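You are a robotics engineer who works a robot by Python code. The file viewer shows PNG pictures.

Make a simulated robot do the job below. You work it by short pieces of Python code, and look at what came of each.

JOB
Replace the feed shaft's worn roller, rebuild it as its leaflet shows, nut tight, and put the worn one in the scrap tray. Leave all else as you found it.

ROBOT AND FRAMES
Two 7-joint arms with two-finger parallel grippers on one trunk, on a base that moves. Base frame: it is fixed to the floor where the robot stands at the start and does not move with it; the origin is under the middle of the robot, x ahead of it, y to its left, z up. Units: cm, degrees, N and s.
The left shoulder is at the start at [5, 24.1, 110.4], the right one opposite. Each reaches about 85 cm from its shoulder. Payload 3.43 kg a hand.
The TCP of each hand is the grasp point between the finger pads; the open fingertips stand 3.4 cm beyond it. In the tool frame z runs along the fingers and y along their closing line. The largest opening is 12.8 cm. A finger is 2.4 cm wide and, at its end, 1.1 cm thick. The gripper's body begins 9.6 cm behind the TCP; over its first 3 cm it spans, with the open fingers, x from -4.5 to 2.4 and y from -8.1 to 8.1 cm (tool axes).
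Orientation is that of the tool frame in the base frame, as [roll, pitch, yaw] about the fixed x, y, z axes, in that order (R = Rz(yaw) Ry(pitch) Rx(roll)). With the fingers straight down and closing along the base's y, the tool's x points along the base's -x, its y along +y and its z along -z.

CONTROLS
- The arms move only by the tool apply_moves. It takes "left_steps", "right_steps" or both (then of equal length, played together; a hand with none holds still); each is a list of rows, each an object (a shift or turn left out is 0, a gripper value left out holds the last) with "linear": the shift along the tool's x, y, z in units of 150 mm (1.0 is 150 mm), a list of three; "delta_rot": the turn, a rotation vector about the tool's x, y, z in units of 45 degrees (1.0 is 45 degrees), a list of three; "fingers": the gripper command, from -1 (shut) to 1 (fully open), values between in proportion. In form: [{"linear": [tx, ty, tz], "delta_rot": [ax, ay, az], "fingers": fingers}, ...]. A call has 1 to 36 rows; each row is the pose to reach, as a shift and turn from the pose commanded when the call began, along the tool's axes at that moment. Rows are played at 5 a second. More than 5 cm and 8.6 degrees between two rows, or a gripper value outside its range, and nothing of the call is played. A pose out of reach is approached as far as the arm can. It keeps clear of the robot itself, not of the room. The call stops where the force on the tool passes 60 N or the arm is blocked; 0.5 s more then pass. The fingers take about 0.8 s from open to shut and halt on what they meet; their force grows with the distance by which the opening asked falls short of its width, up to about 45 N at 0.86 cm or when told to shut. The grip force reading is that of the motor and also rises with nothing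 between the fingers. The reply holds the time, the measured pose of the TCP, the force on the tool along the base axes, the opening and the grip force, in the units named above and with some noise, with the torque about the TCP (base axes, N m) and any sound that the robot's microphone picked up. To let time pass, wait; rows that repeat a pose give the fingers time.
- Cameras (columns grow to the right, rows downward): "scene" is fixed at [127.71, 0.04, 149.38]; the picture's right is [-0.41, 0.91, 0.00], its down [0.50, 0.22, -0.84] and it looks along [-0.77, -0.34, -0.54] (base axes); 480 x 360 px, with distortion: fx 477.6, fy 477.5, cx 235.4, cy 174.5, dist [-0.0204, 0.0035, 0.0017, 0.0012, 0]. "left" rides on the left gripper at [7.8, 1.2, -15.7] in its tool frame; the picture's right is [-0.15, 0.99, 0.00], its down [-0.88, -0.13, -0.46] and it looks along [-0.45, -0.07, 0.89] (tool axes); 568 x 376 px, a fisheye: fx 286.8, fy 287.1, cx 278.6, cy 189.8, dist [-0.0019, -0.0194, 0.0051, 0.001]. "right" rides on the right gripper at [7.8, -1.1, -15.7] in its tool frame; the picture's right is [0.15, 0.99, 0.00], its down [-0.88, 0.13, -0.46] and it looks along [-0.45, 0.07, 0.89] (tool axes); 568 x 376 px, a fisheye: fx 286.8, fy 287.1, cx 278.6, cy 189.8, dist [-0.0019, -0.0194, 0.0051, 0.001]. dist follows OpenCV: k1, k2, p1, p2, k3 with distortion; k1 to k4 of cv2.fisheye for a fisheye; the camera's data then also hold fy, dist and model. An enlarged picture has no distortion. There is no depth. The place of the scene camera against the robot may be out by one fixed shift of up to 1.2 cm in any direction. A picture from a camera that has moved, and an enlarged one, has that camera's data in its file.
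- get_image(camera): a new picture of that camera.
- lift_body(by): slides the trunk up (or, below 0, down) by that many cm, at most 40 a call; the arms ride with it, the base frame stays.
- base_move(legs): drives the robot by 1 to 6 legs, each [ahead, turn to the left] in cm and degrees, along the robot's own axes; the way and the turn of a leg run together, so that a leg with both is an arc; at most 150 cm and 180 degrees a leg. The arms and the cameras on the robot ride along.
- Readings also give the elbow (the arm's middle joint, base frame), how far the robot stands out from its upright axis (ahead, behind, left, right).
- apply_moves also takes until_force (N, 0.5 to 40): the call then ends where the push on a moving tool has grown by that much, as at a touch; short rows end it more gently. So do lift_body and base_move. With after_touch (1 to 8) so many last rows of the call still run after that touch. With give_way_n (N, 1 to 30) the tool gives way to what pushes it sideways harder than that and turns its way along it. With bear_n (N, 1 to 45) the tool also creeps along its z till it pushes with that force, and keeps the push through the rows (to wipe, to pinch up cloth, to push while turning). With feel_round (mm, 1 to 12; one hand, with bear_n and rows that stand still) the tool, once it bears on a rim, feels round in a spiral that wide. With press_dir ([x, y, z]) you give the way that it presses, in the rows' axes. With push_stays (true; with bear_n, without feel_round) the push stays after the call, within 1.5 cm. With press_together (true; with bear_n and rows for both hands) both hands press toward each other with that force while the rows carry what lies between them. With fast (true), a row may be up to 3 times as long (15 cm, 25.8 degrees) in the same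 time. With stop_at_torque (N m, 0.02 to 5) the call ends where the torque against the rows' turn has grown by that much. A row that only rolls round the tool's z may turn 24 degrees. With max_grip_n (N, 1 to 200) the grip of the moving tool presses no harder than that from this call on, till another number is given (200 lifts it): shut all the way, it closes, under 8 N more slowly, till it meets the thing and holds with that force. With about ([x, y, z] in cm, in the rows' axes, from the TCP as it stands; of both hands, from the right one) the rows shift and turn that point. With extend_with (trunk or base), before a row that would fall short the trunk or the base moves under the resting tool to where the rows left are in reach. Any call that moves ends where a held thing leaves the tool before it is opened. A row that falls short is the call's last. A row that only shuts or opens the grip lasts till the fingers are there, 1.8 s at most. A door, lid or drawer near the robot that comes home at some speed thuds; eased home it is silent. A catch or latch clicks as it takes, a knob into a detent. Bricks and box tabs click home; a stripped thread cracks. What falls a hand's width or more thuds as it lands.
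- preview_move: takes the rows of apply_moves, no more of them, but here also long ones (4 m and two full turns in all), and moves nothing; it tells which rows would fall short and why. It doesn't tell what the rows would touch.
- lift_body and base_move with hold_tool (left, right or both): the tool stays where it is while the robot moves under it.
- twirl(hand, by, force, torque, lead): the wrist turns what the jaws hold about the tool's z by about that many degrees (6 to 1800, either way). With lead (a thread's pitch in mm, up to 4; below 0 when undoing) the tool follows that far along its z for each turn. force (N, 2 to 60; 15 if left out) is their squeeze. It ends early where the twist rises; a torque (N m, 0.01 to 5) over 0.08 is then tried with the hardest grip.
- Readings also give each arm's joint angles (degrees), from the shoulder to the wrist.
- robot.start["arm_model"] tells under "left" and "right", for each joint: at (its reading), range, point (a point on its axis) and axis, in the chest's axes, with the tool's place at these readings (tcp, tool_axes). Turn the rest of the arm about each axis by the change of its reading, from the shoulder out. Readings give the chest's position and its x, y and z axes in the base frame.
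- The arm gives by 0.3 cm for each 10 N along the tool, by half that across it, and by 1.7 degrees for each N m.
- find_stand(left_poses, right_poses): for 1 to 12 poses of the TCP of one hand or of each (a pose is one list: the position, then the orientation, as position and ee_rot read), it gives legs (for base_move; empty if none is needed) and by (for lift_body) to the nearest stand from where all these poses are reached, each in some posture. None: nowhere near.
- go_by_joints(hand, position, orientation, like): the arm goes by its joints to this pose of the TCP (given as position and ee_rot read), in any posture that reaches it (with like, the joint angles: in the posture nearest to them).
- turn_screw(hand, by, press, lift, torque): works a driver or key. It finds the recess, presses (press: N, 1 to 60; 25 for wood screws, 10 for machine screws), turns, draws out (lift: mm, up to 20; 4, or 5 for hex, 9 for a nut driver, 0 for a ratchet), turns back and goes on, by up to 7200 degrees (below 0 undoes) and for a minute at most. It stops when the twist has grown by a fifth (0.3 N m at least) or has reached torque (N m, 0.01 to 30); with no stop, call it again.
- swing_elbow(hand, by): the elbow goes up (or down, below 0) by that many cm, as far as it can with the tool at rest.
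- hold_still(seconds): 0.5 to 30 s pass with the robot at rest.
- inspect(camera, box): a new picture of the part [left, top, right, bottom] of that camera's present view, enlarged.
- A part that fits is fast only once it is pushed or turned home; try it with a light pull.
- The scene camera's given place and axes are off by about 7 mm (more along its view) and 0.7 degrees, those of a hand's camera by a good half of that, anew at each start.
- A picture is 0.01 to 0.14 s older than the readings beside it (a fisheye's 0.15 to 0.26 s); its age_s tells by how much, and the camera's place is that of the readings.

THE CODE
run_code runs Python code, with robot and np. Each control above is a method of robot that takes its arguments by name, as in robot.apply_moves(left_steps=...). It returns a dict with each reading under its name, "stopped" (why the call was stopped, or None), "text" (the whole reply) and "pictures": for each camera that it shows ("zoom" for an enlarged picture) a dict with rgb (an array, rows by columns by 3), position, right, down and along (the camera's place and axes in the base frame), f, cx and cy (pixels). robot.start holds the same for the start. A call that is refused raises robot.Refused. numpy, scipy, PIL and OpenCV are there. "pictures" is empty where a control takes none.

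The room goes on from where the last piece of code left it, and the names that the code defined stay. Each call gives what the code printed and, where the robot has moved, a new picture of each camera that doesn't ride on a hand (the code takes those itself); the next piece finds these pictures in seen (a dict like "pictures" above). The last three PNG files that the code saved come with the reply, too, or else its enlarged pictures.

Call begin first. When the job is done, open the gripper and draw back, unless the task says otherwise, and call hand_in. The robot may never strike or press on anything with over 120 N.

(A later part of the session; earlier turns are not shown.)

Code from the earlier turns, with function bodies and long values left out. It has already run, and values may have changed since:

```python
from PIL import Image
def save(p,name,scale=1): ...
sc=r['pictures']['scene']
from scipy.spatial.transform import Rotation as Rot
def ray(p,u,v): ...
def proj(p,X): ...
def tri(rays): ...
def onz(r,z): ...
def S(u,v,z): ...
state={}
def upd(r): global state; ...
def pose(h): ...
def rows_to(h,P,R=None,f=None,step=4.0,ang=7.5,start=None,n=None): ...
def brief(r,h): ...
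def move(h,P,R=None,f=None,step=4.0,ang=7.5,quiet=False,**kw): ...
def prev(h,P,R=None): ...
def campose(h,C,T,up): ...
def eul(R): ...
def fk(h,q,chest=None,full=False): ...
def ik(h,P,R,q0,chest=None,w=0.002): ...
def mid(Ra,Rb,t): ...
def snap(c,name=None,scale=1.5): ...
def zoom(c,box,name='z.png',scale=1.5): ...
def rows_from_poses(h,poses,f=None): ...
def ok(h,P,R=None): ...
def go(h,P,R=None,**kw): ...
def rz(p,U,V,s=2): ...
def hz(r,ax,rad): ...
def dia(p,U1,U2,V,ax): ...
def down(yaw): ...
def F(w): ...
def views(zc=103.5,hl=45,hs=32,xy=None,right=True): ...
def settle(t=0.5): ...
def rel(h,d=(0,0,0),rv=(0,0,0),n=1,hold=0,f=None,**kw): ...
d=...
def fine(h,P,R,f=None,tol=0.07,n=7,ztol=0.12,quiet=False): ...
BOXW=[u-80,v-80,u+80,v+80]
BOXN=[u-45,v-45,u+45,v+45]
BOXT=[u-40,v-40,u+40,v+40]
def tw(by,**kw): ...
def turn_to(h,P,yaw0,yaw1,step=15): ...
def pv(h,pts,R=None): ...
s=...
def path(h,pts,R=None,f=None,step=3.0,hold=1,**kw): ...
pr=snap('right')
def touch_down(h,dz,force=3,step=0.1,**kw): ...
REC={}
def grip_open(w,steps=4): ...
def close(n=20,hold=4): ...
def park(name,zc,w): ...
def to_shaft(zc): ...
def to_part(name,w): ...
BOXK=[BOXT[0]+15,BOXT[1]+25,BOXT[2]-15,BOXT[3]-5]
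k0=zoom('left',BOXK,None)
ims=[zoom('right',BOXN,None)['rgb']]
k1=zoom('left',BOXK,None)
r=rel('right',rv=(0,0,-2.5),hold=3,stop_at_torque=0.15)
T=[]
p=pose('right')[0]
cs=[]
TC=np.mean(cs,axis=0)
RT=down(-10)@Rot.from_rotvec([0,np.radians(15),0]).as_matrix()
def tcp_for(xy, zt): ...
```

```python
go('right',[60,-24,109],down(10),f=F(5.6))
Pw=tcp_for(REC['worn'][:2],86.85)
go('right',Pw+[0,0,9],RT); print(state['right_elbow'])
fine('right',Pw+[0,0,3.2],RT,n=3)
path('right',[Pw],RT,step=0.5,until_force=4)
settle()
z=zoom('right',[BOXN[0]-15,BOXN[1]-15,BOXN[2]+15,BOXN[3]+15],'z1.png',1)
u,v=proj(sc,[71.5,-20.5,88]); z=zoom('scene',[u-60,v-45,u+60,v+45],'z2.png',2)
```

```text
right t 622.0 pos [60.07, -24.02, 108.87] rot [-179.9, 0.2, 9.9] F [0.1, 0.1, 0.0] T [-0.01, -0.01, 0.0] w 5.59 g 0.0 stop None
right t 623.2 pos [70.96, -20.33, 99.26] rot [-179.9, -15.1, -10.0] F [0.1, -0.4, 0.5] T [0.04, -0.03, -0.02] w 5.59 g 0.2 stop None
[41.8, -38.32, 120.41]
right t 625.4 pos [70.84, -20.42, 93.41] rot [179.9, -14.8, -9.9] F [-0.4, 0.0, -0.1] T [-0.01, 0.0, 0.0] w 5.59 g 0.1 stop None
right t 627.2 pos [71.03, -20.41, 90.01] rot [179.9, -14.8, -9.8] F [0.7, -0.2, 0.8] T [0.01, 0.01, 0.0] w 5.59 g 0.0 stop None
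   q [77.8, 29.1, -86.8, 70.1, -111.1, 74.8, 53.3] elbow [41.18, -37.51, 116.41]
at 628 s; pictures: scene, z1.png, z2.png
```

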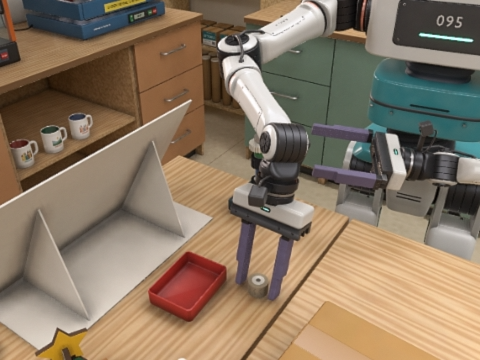

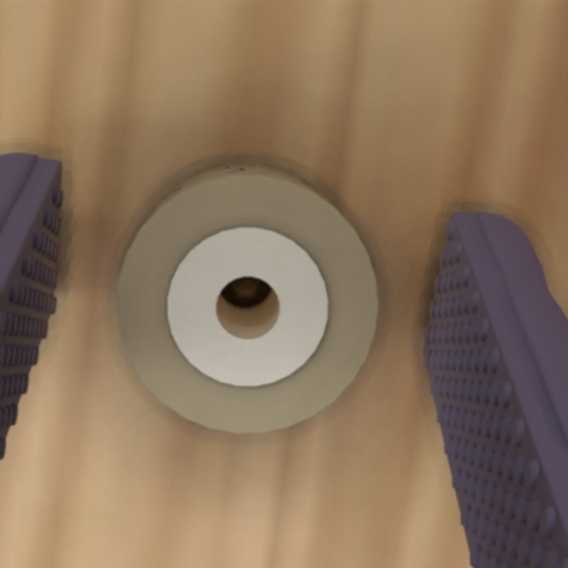

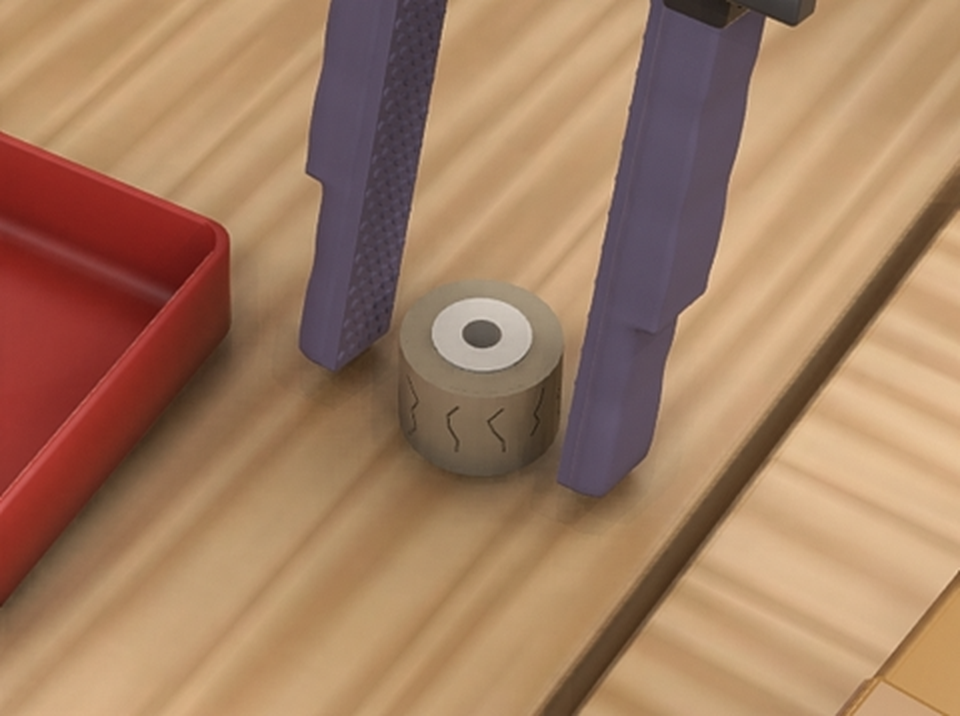

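```python
close(20); assert 3.2<state['right_width']<3.8
p=pose('right')[0]
Pt=tcp_for([76.5,-31.2],86.85)
path('right',[p+[0,0,6.5],[Pt[0],Pt[1],96.3]],RT,step=1.2)
settle()
pr2=snap('right')
u,v=proj(sc,[76.5,-31,89]); z=zoom('scene',[u-70,v-60,u+70,v+45],'z2.png',2)
```

```text
right t 630.9 pos [71.03, -20.45, 90.02] rot [180.0, -15.0, -9.9] F [-0.4, 0.1, 0.3] T [-0.01, -0.01, 0.01] w 3.52 g 17.3 stop None
  mean [0.27, -0.06, 0.09]
right t 634.8 pos [75.64, -30.86, 96.36] rot [-179.9, -14.9, -10.3] F [0.1, 0.4, -0.6] T [-0.02, -0.02, 0.02] w 3.52 g 17.9 stop None
   q [83.5, 32.3, -82.4, 54.1, -104.9, 77.4, 32.6] elbow [41.04, -39.11, 119.3]
at 635 s; pictures: scene, right.png, z2.png
```

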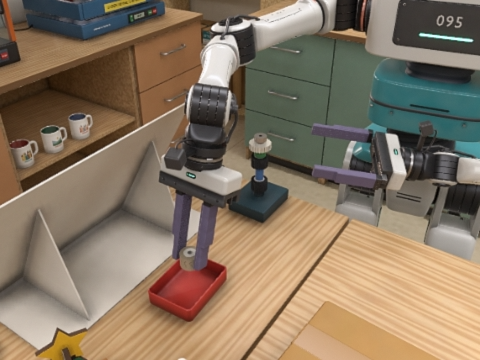

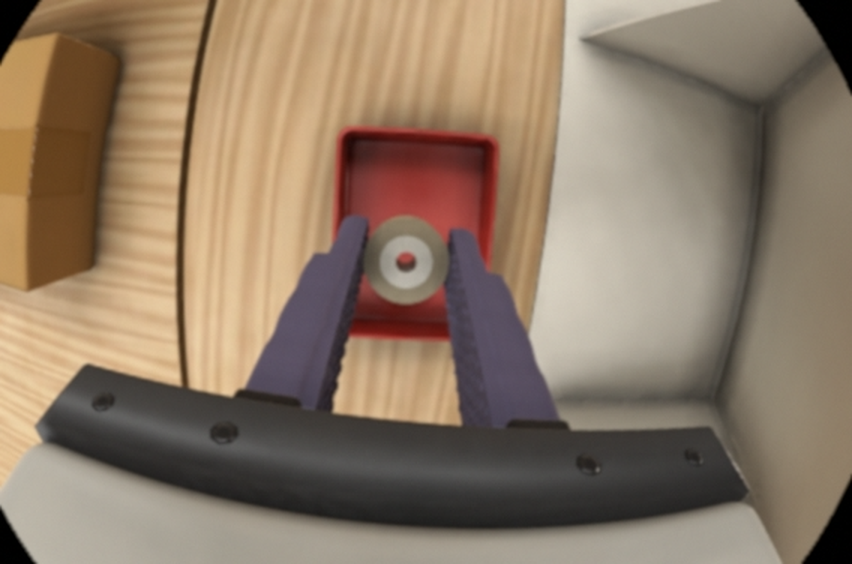

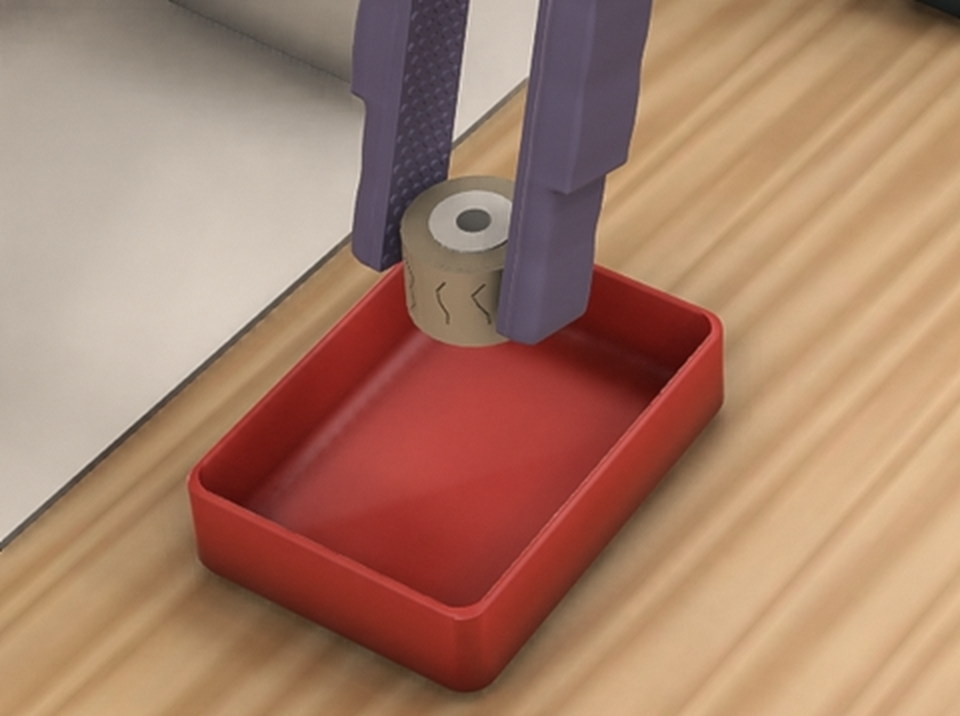

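```python
r=path('right',[[Pt[0],Pt[1],91.2]],RT,step=0.5,until_force=4); assert not r['stopped']
r=touch_down('right',1.6)
settle(); print(state['right_position'],state['right_mean force']); assert r['stopped'] and state['right_position'][2]<90.8
grip_open(4.5)
p=pose('right')[0]
path('right',[p+[0,0,5]],RT,step=0.6)
path('right',[p+[-1,2,13]],RT,step=2,f=F(9))
settle()
pr2=snap('right')
u,v=proj(sc,[76.5,-31,89]); z=zoom('scene',[u-70,v-60,u+70,v+45],'z2.png',2)
```

```text
right t 638.1 pos [75.75, -31.09, 91.16] rot [179.4, -15.3, -9.7] F [0.0, 0.1, 0.0] T [0.03, 0.0, 0.01] w 3.52 g 17.3 stop None
   q [78.8, 30.9, -83.4, 51.1, -106.4, 71.7, 31.5] elbow [40.88, -38.39, 117.22]
right t 640.9 pos [75.77, -31.28, 90.48] rot [179.5, -15.2, -9.7] F [-0.5, 0.0, 0.3] T [0.06, -0.04, 0.0] w 3.52 g 17.3 stop stopped in row 11 (right hand): the force on the tool changed by as much as was asked; the commanded pose now lies on the row's line, as far along as the tool got
[75.77, -31.28, 90.48] [0.1, 0.12, -0.16]
right t 643.4 pos [75.77, -31.29, 90.48] rot [179.5, -15.2, -9.7] F [-0.5, -0.1, -0.9] T [0.01, 0.03, 0.0] w 4.51 g 0.1 stop None
right t 645.6 pos [75.85, -31.32, 95.5] rot [-180.0, -15.0, -9.9] F [0.1, 0.8, 0.5] T [0.0, -0.02, 0.01] w 4.51 g 0.2 stop None
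   q [82.6, 31.7, -82.2, 52.3, -105.0, 76.3, 31.0] elbow [41.16, -38.66, 119.05]
right t 647.0 pos [74.73, -29.34, 103.33] rot [-179.7, -15.1, -10.4] F [-0.1, 0.5, 0.3] T [0.02, -0.01, -0.02] w 9.03 g 0.1 stop None
   q [89.6, 32.8, -80.6, 58.5, -103.6, 85.1, 35.5] elbow [41.08, -39.32, 122.05]
at 648 s; pictures: scene, right.png, z2.png
```

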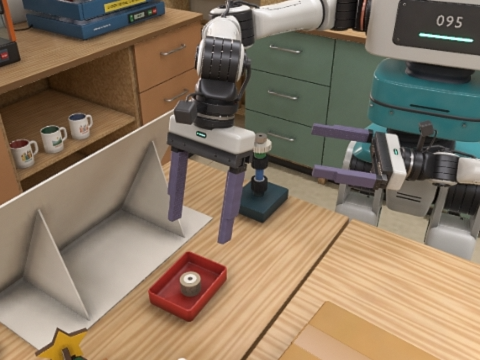

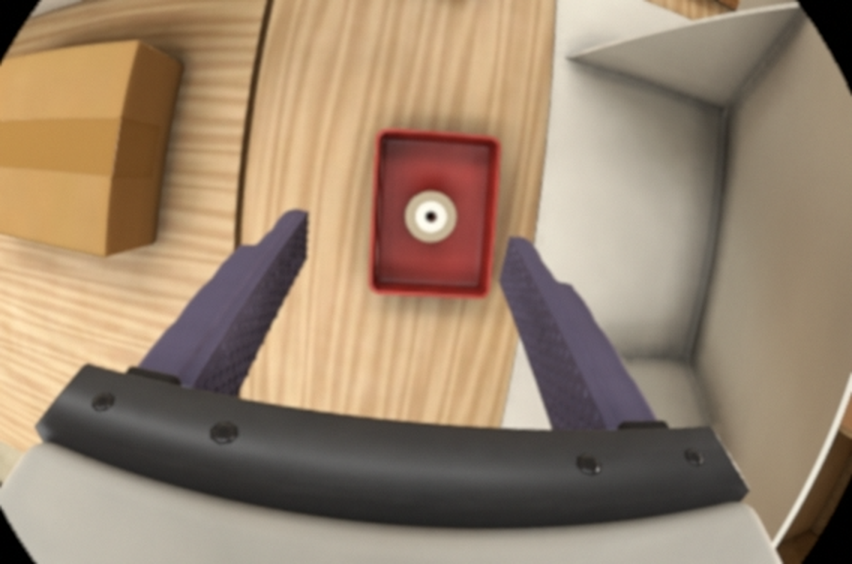

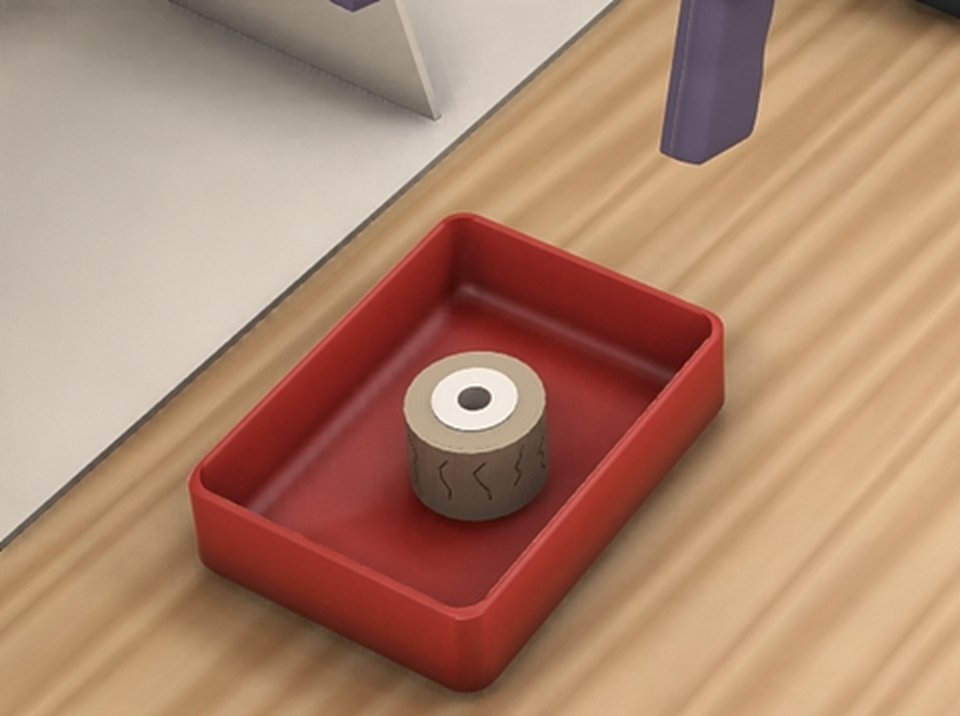

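```python
path('right',[[68,-25,111],[46,-26,113],[38,-34,114]],RT,f=1)
settle()
b2=zoom('left',[BOXW[0]-5,BOXW[1]-20,BOXW[2]+5,BOXW[3]-10],'z1.png',1.8)
p,Rl=pose('left')
go('left',p+np.array([-5,16,10]),Rl)
R2=down(-5)@Rot.from_rotvec([0,np.radians(60),0]).as_matrix()
if ok('right',[36,-40,114],R2): move('right',[36,-40,114],R2)
settle()
p=snap('right',False); u,v=proj(p,[74,-33,88]); z=zoom('right',[u-45,v-45,u+45,v+45],'z2.png',1.5)
s=snap('scene','z3.png',2.5)
```

```text
right t 651.4 pos [38.02, -33.86, 114.0] rot [-179.9, -14.9, -9.8] F [0.5, -0.2, 0.4] T [-0.03, 0.01, 0.01] w 12.81 g 0.0 stop None
   q [100.9, 87.9, -61.6, 139.3, -72.6, 107.7, 63.1] elbow [16.56, -55.23, 123.51]
left hand would fall short: row 4 (row 4: joint 4 at its end (1 is at the shoulder); short by 0.6 cm and 0.0 degrees; the last pose is in reach with the trunk moved by -35.0 cm; with extend_with the robot looks for a place from which the rows are in reach)
Traceback (most recent call last):
  File "code77", line 6, in <module>
    go('left',p+np.array([-5,16,10]),Rl)
    ~~^^^^^^^^^^^^^^^^^^^^^^^^^^^^^^^^^^
  File "code12", line 8, in go
    if not ok(h,P,R): raise RuntimeError('not in reach')
                      ^^^^^^^^^^^^^^^^^^^^^^^^^^^^^^^^^^
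RuntimeError: not in reach
at 652 s; pictures: scene, z1.png
```

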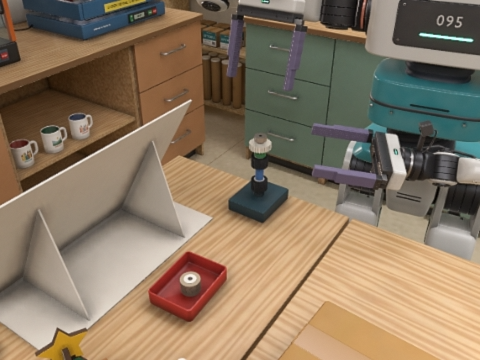

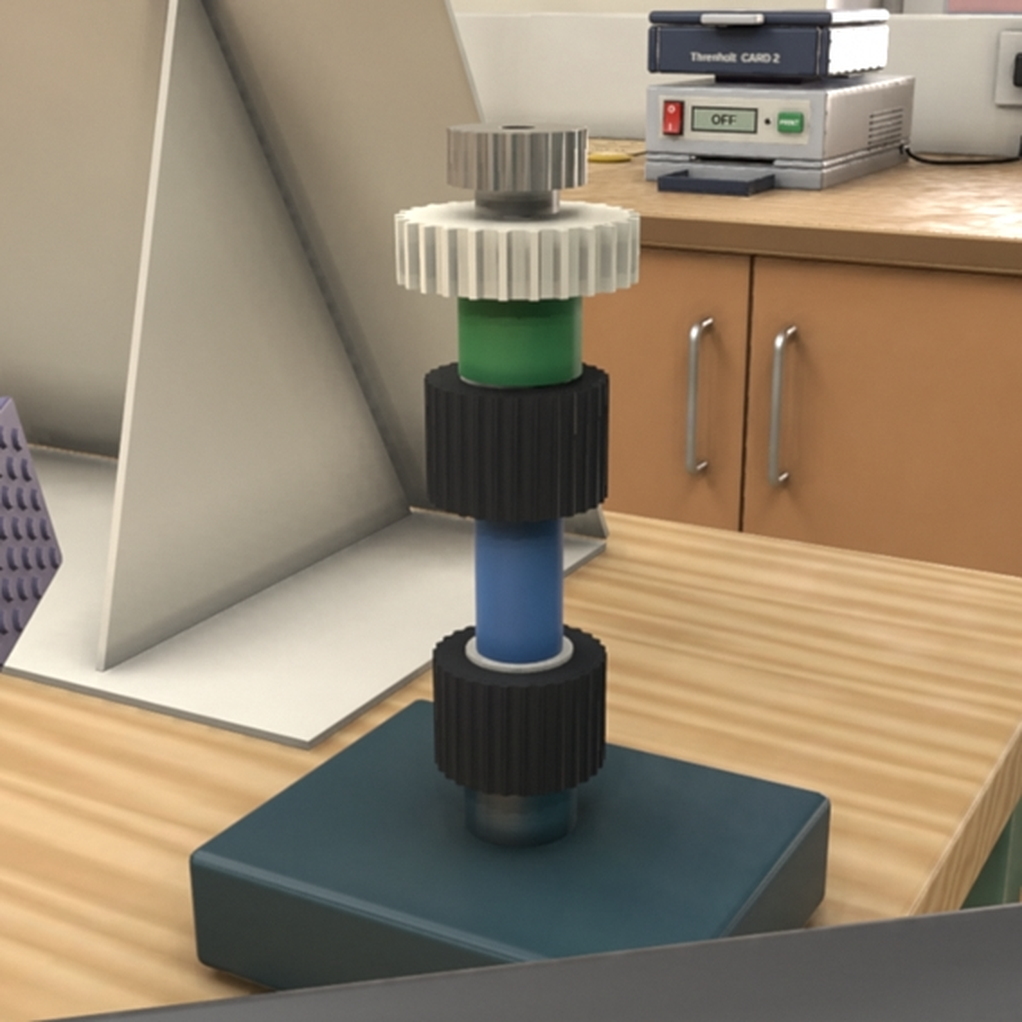

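```python
p,Rl=pose('left')
go('left',p+np.array([1,12,9]),Rl)
r=upd(robot.base_move(legs=[[-9,0]])); brief(r,'right'); brief(r,'left'); print(r['robot x, y, heading'])
R2=down(-5)@Rot.from_rotvec([0,np.radians(60),0]).as_matrix()
if ok('right',[36,-42,112],R2): move('right',[36,-42,112],R2)
settle(1)
p=snap('right',False); u,v=proj(p,[74,-33,88]); z=zoom('right',[u-45,v-45,u+45,v+45],'z2.png',1.5)
s=snap('scene','z3.png',2.5)
d=np.abs(s['rgb'].astype(float)/s['rgb'].mean()-sc['rgb'].astype(float)/sc['rgb'].mean()).mean(2)
Image.fromarray(np.clip(d*400,0,255).astype(np.uint8)).resize((960,720)).save('z1.png')
```

```text
left t 653.1 pos [43.59, -5.01, 109.39] rot [49.8, -79.0, 58.7] F [0.1, 0.3, 0.6] T [-0.03, 0.0, 0.0] w 12.82 g 0.0 stop None
right t 654.5 pos [29.25, -33.77, 114.12] rot [-179.9, -14.8, -9.8] F [0.8, 0.2, 0.1] T [0.01, 0.0, -0.03] w 12.81 g 0.0 stop None
left t 654.5 pos [34.88, -4.91, 109.32] rot [49.1, -78.8, 59.5] F [0.9, -0.2, -0.2] T [-0.01, 0.01, 0.01] w 12.82 g 0.2 stop None
[-0.3, -0.23, -0.0]
right hand would fall short: row 2, 3, 4, 5 (row 2: joint 4 at its end (1 is at the shoulder); short by 1.6 cm and 7.0 degrees; the last pose is in reach with the trunk moved by -15.0 cm; with extend_with the robot looks for a place from which the rows are in reach)
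Traceback (most recent call last):
  File "code78", line 8, in <module>
    p=snap('right',False); u,v=proj(p,[74,-33,88]); z=zoom('right',[u-45,v-45,u+45,v+45],'z2.png',1.5)
                                                      ~~~~^^^^^^^^^^^^^^^^^^^^^^^^^^^^^^^^^^^^^^^^^^^^
  File "code10", line 7, in zoom
    p=robot.inspect(camera=c,box=[int(round(b)) for b in box])['pictures']['zoom']
      ~~~~~~~~~~~~~^^^^^^^^^^^^^^^^^^^^^^^^^^^^^^^^^^^^^^^^^^^
Refused: -132 is not a number from 0 to 376
at 655 s; pictures: scene
```

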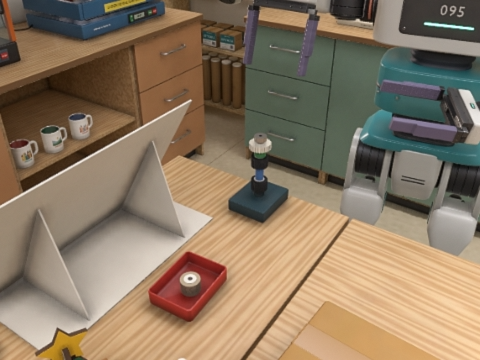

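```python
R2=down(-5)@Rot.from_rotvec([0,np.radians(48),0]).as_matrix()
if ok('right',[41,-42,112],R2):
    move('right',[41,-42,112],R2); settle(1)
    p=snap('right',False); u,v=proj(p,[74,-33,88]); print(u,v)
    z=zoom('right',[u-40,max(0,v-40),u+40,max(0,v-40)+80],'z2.png',1.5)
    go('right',[31,-38,116],down(-5)@Rot.from_rotvec([0,np.radians(20),0]).as_matrix())
settle(1)
s=snap('scene','z3.png',2.5)
d=np.abs(s['rgb'].astype(float)/s['rgb'].mean()-sc['rgb'].astype(float)/sc['rgb'].mean()).mean(2)
Image.fromarray(np.clip(d*400,0,255).astype(np.uint8)).resize((960,720)).save('z1.png')
```

```text
right t 657.1 pos [41.06, -42.08, 111.73] rot [179.9, -47.8, -5.0] F [-0.1, -0.2, 0.9] T [-0.03, 0.01, -0.05] w 12.81 g 0.1 stop None
219.1623369050642 67.32028428713701
right t 660.1 pos [31.03, -38.02, 116.1] rot [-180.0, -20.3, -4.6] F [-0.2, 0.1, -0.7] T [0.03, 0.03, 0.03] w 12.81 g 0.0 stop None
at 661 s; pictures: scene, z2.png, z3.png, z1.png
```

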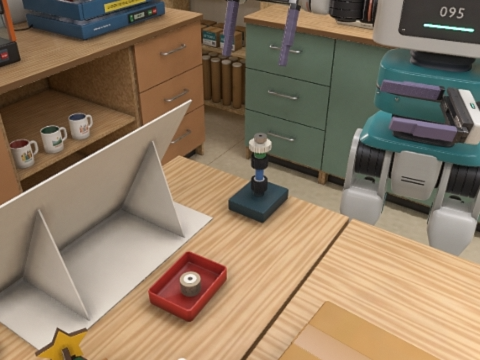

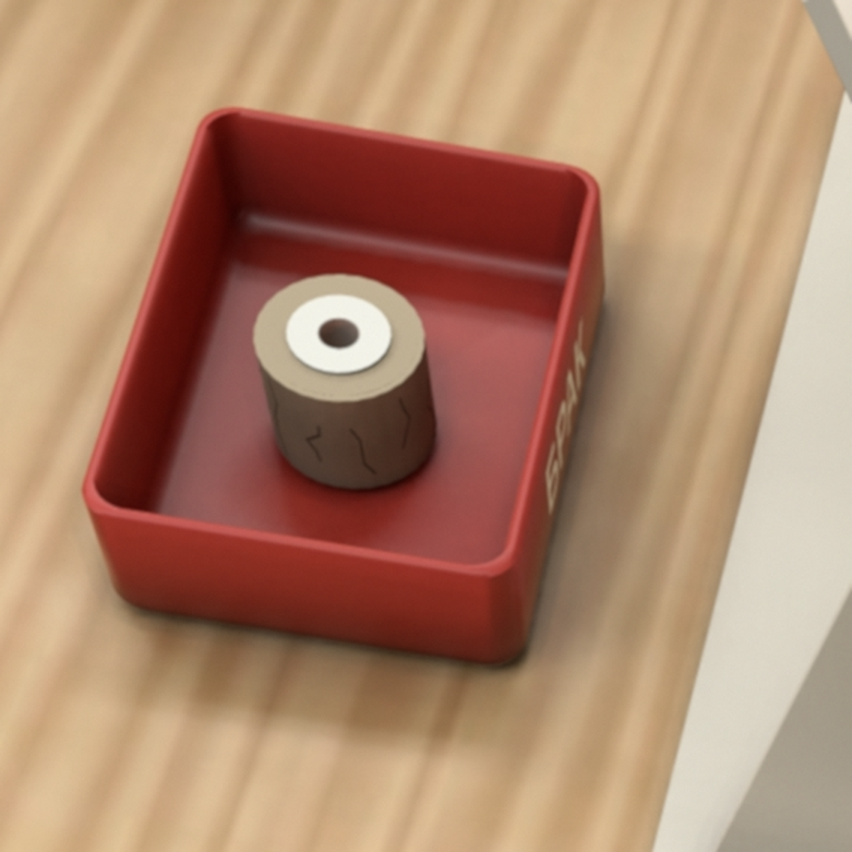

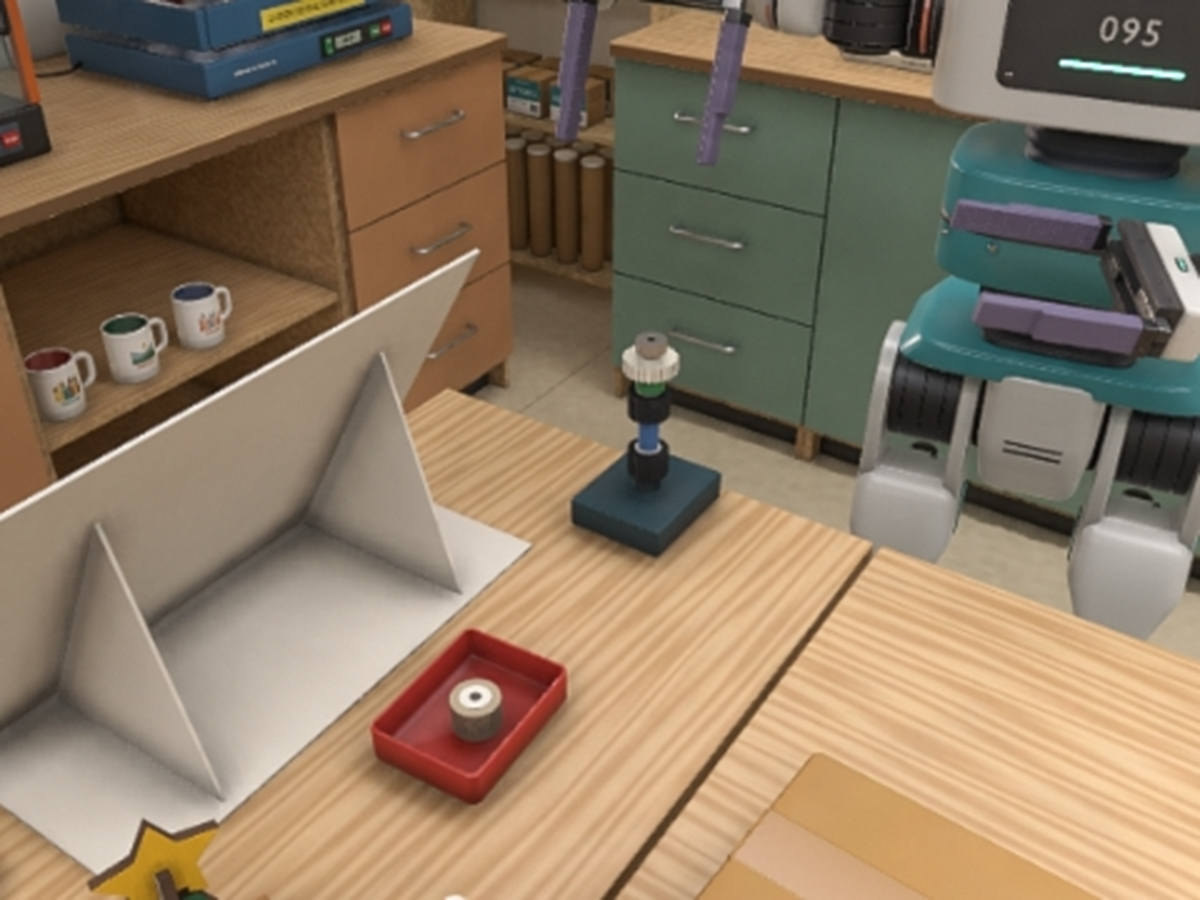

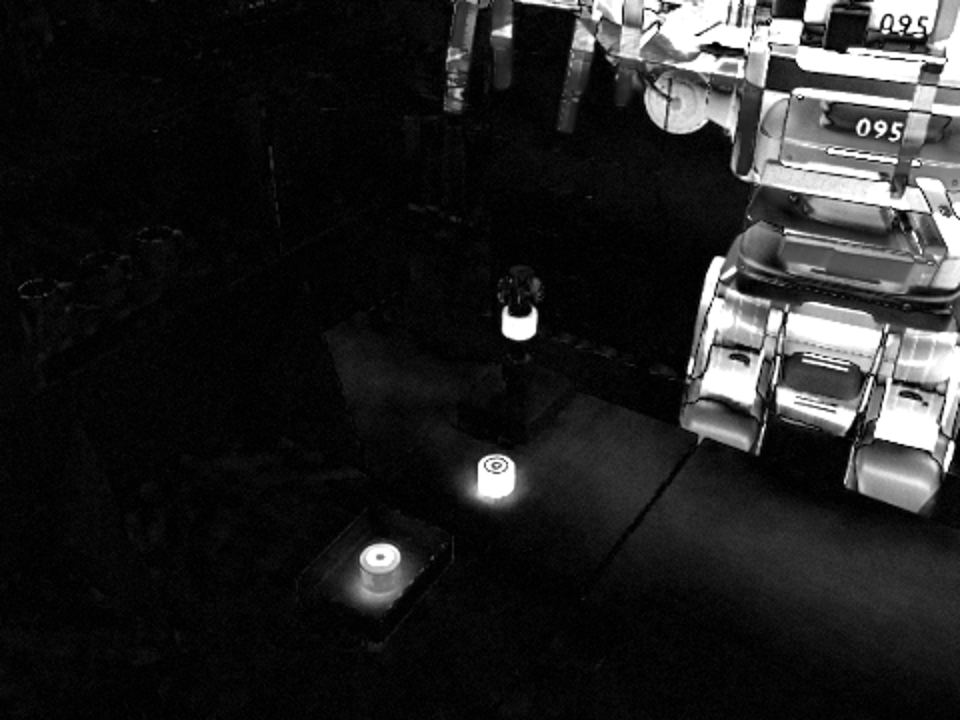

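Request:
hand_in()

```text
Handed in.
```

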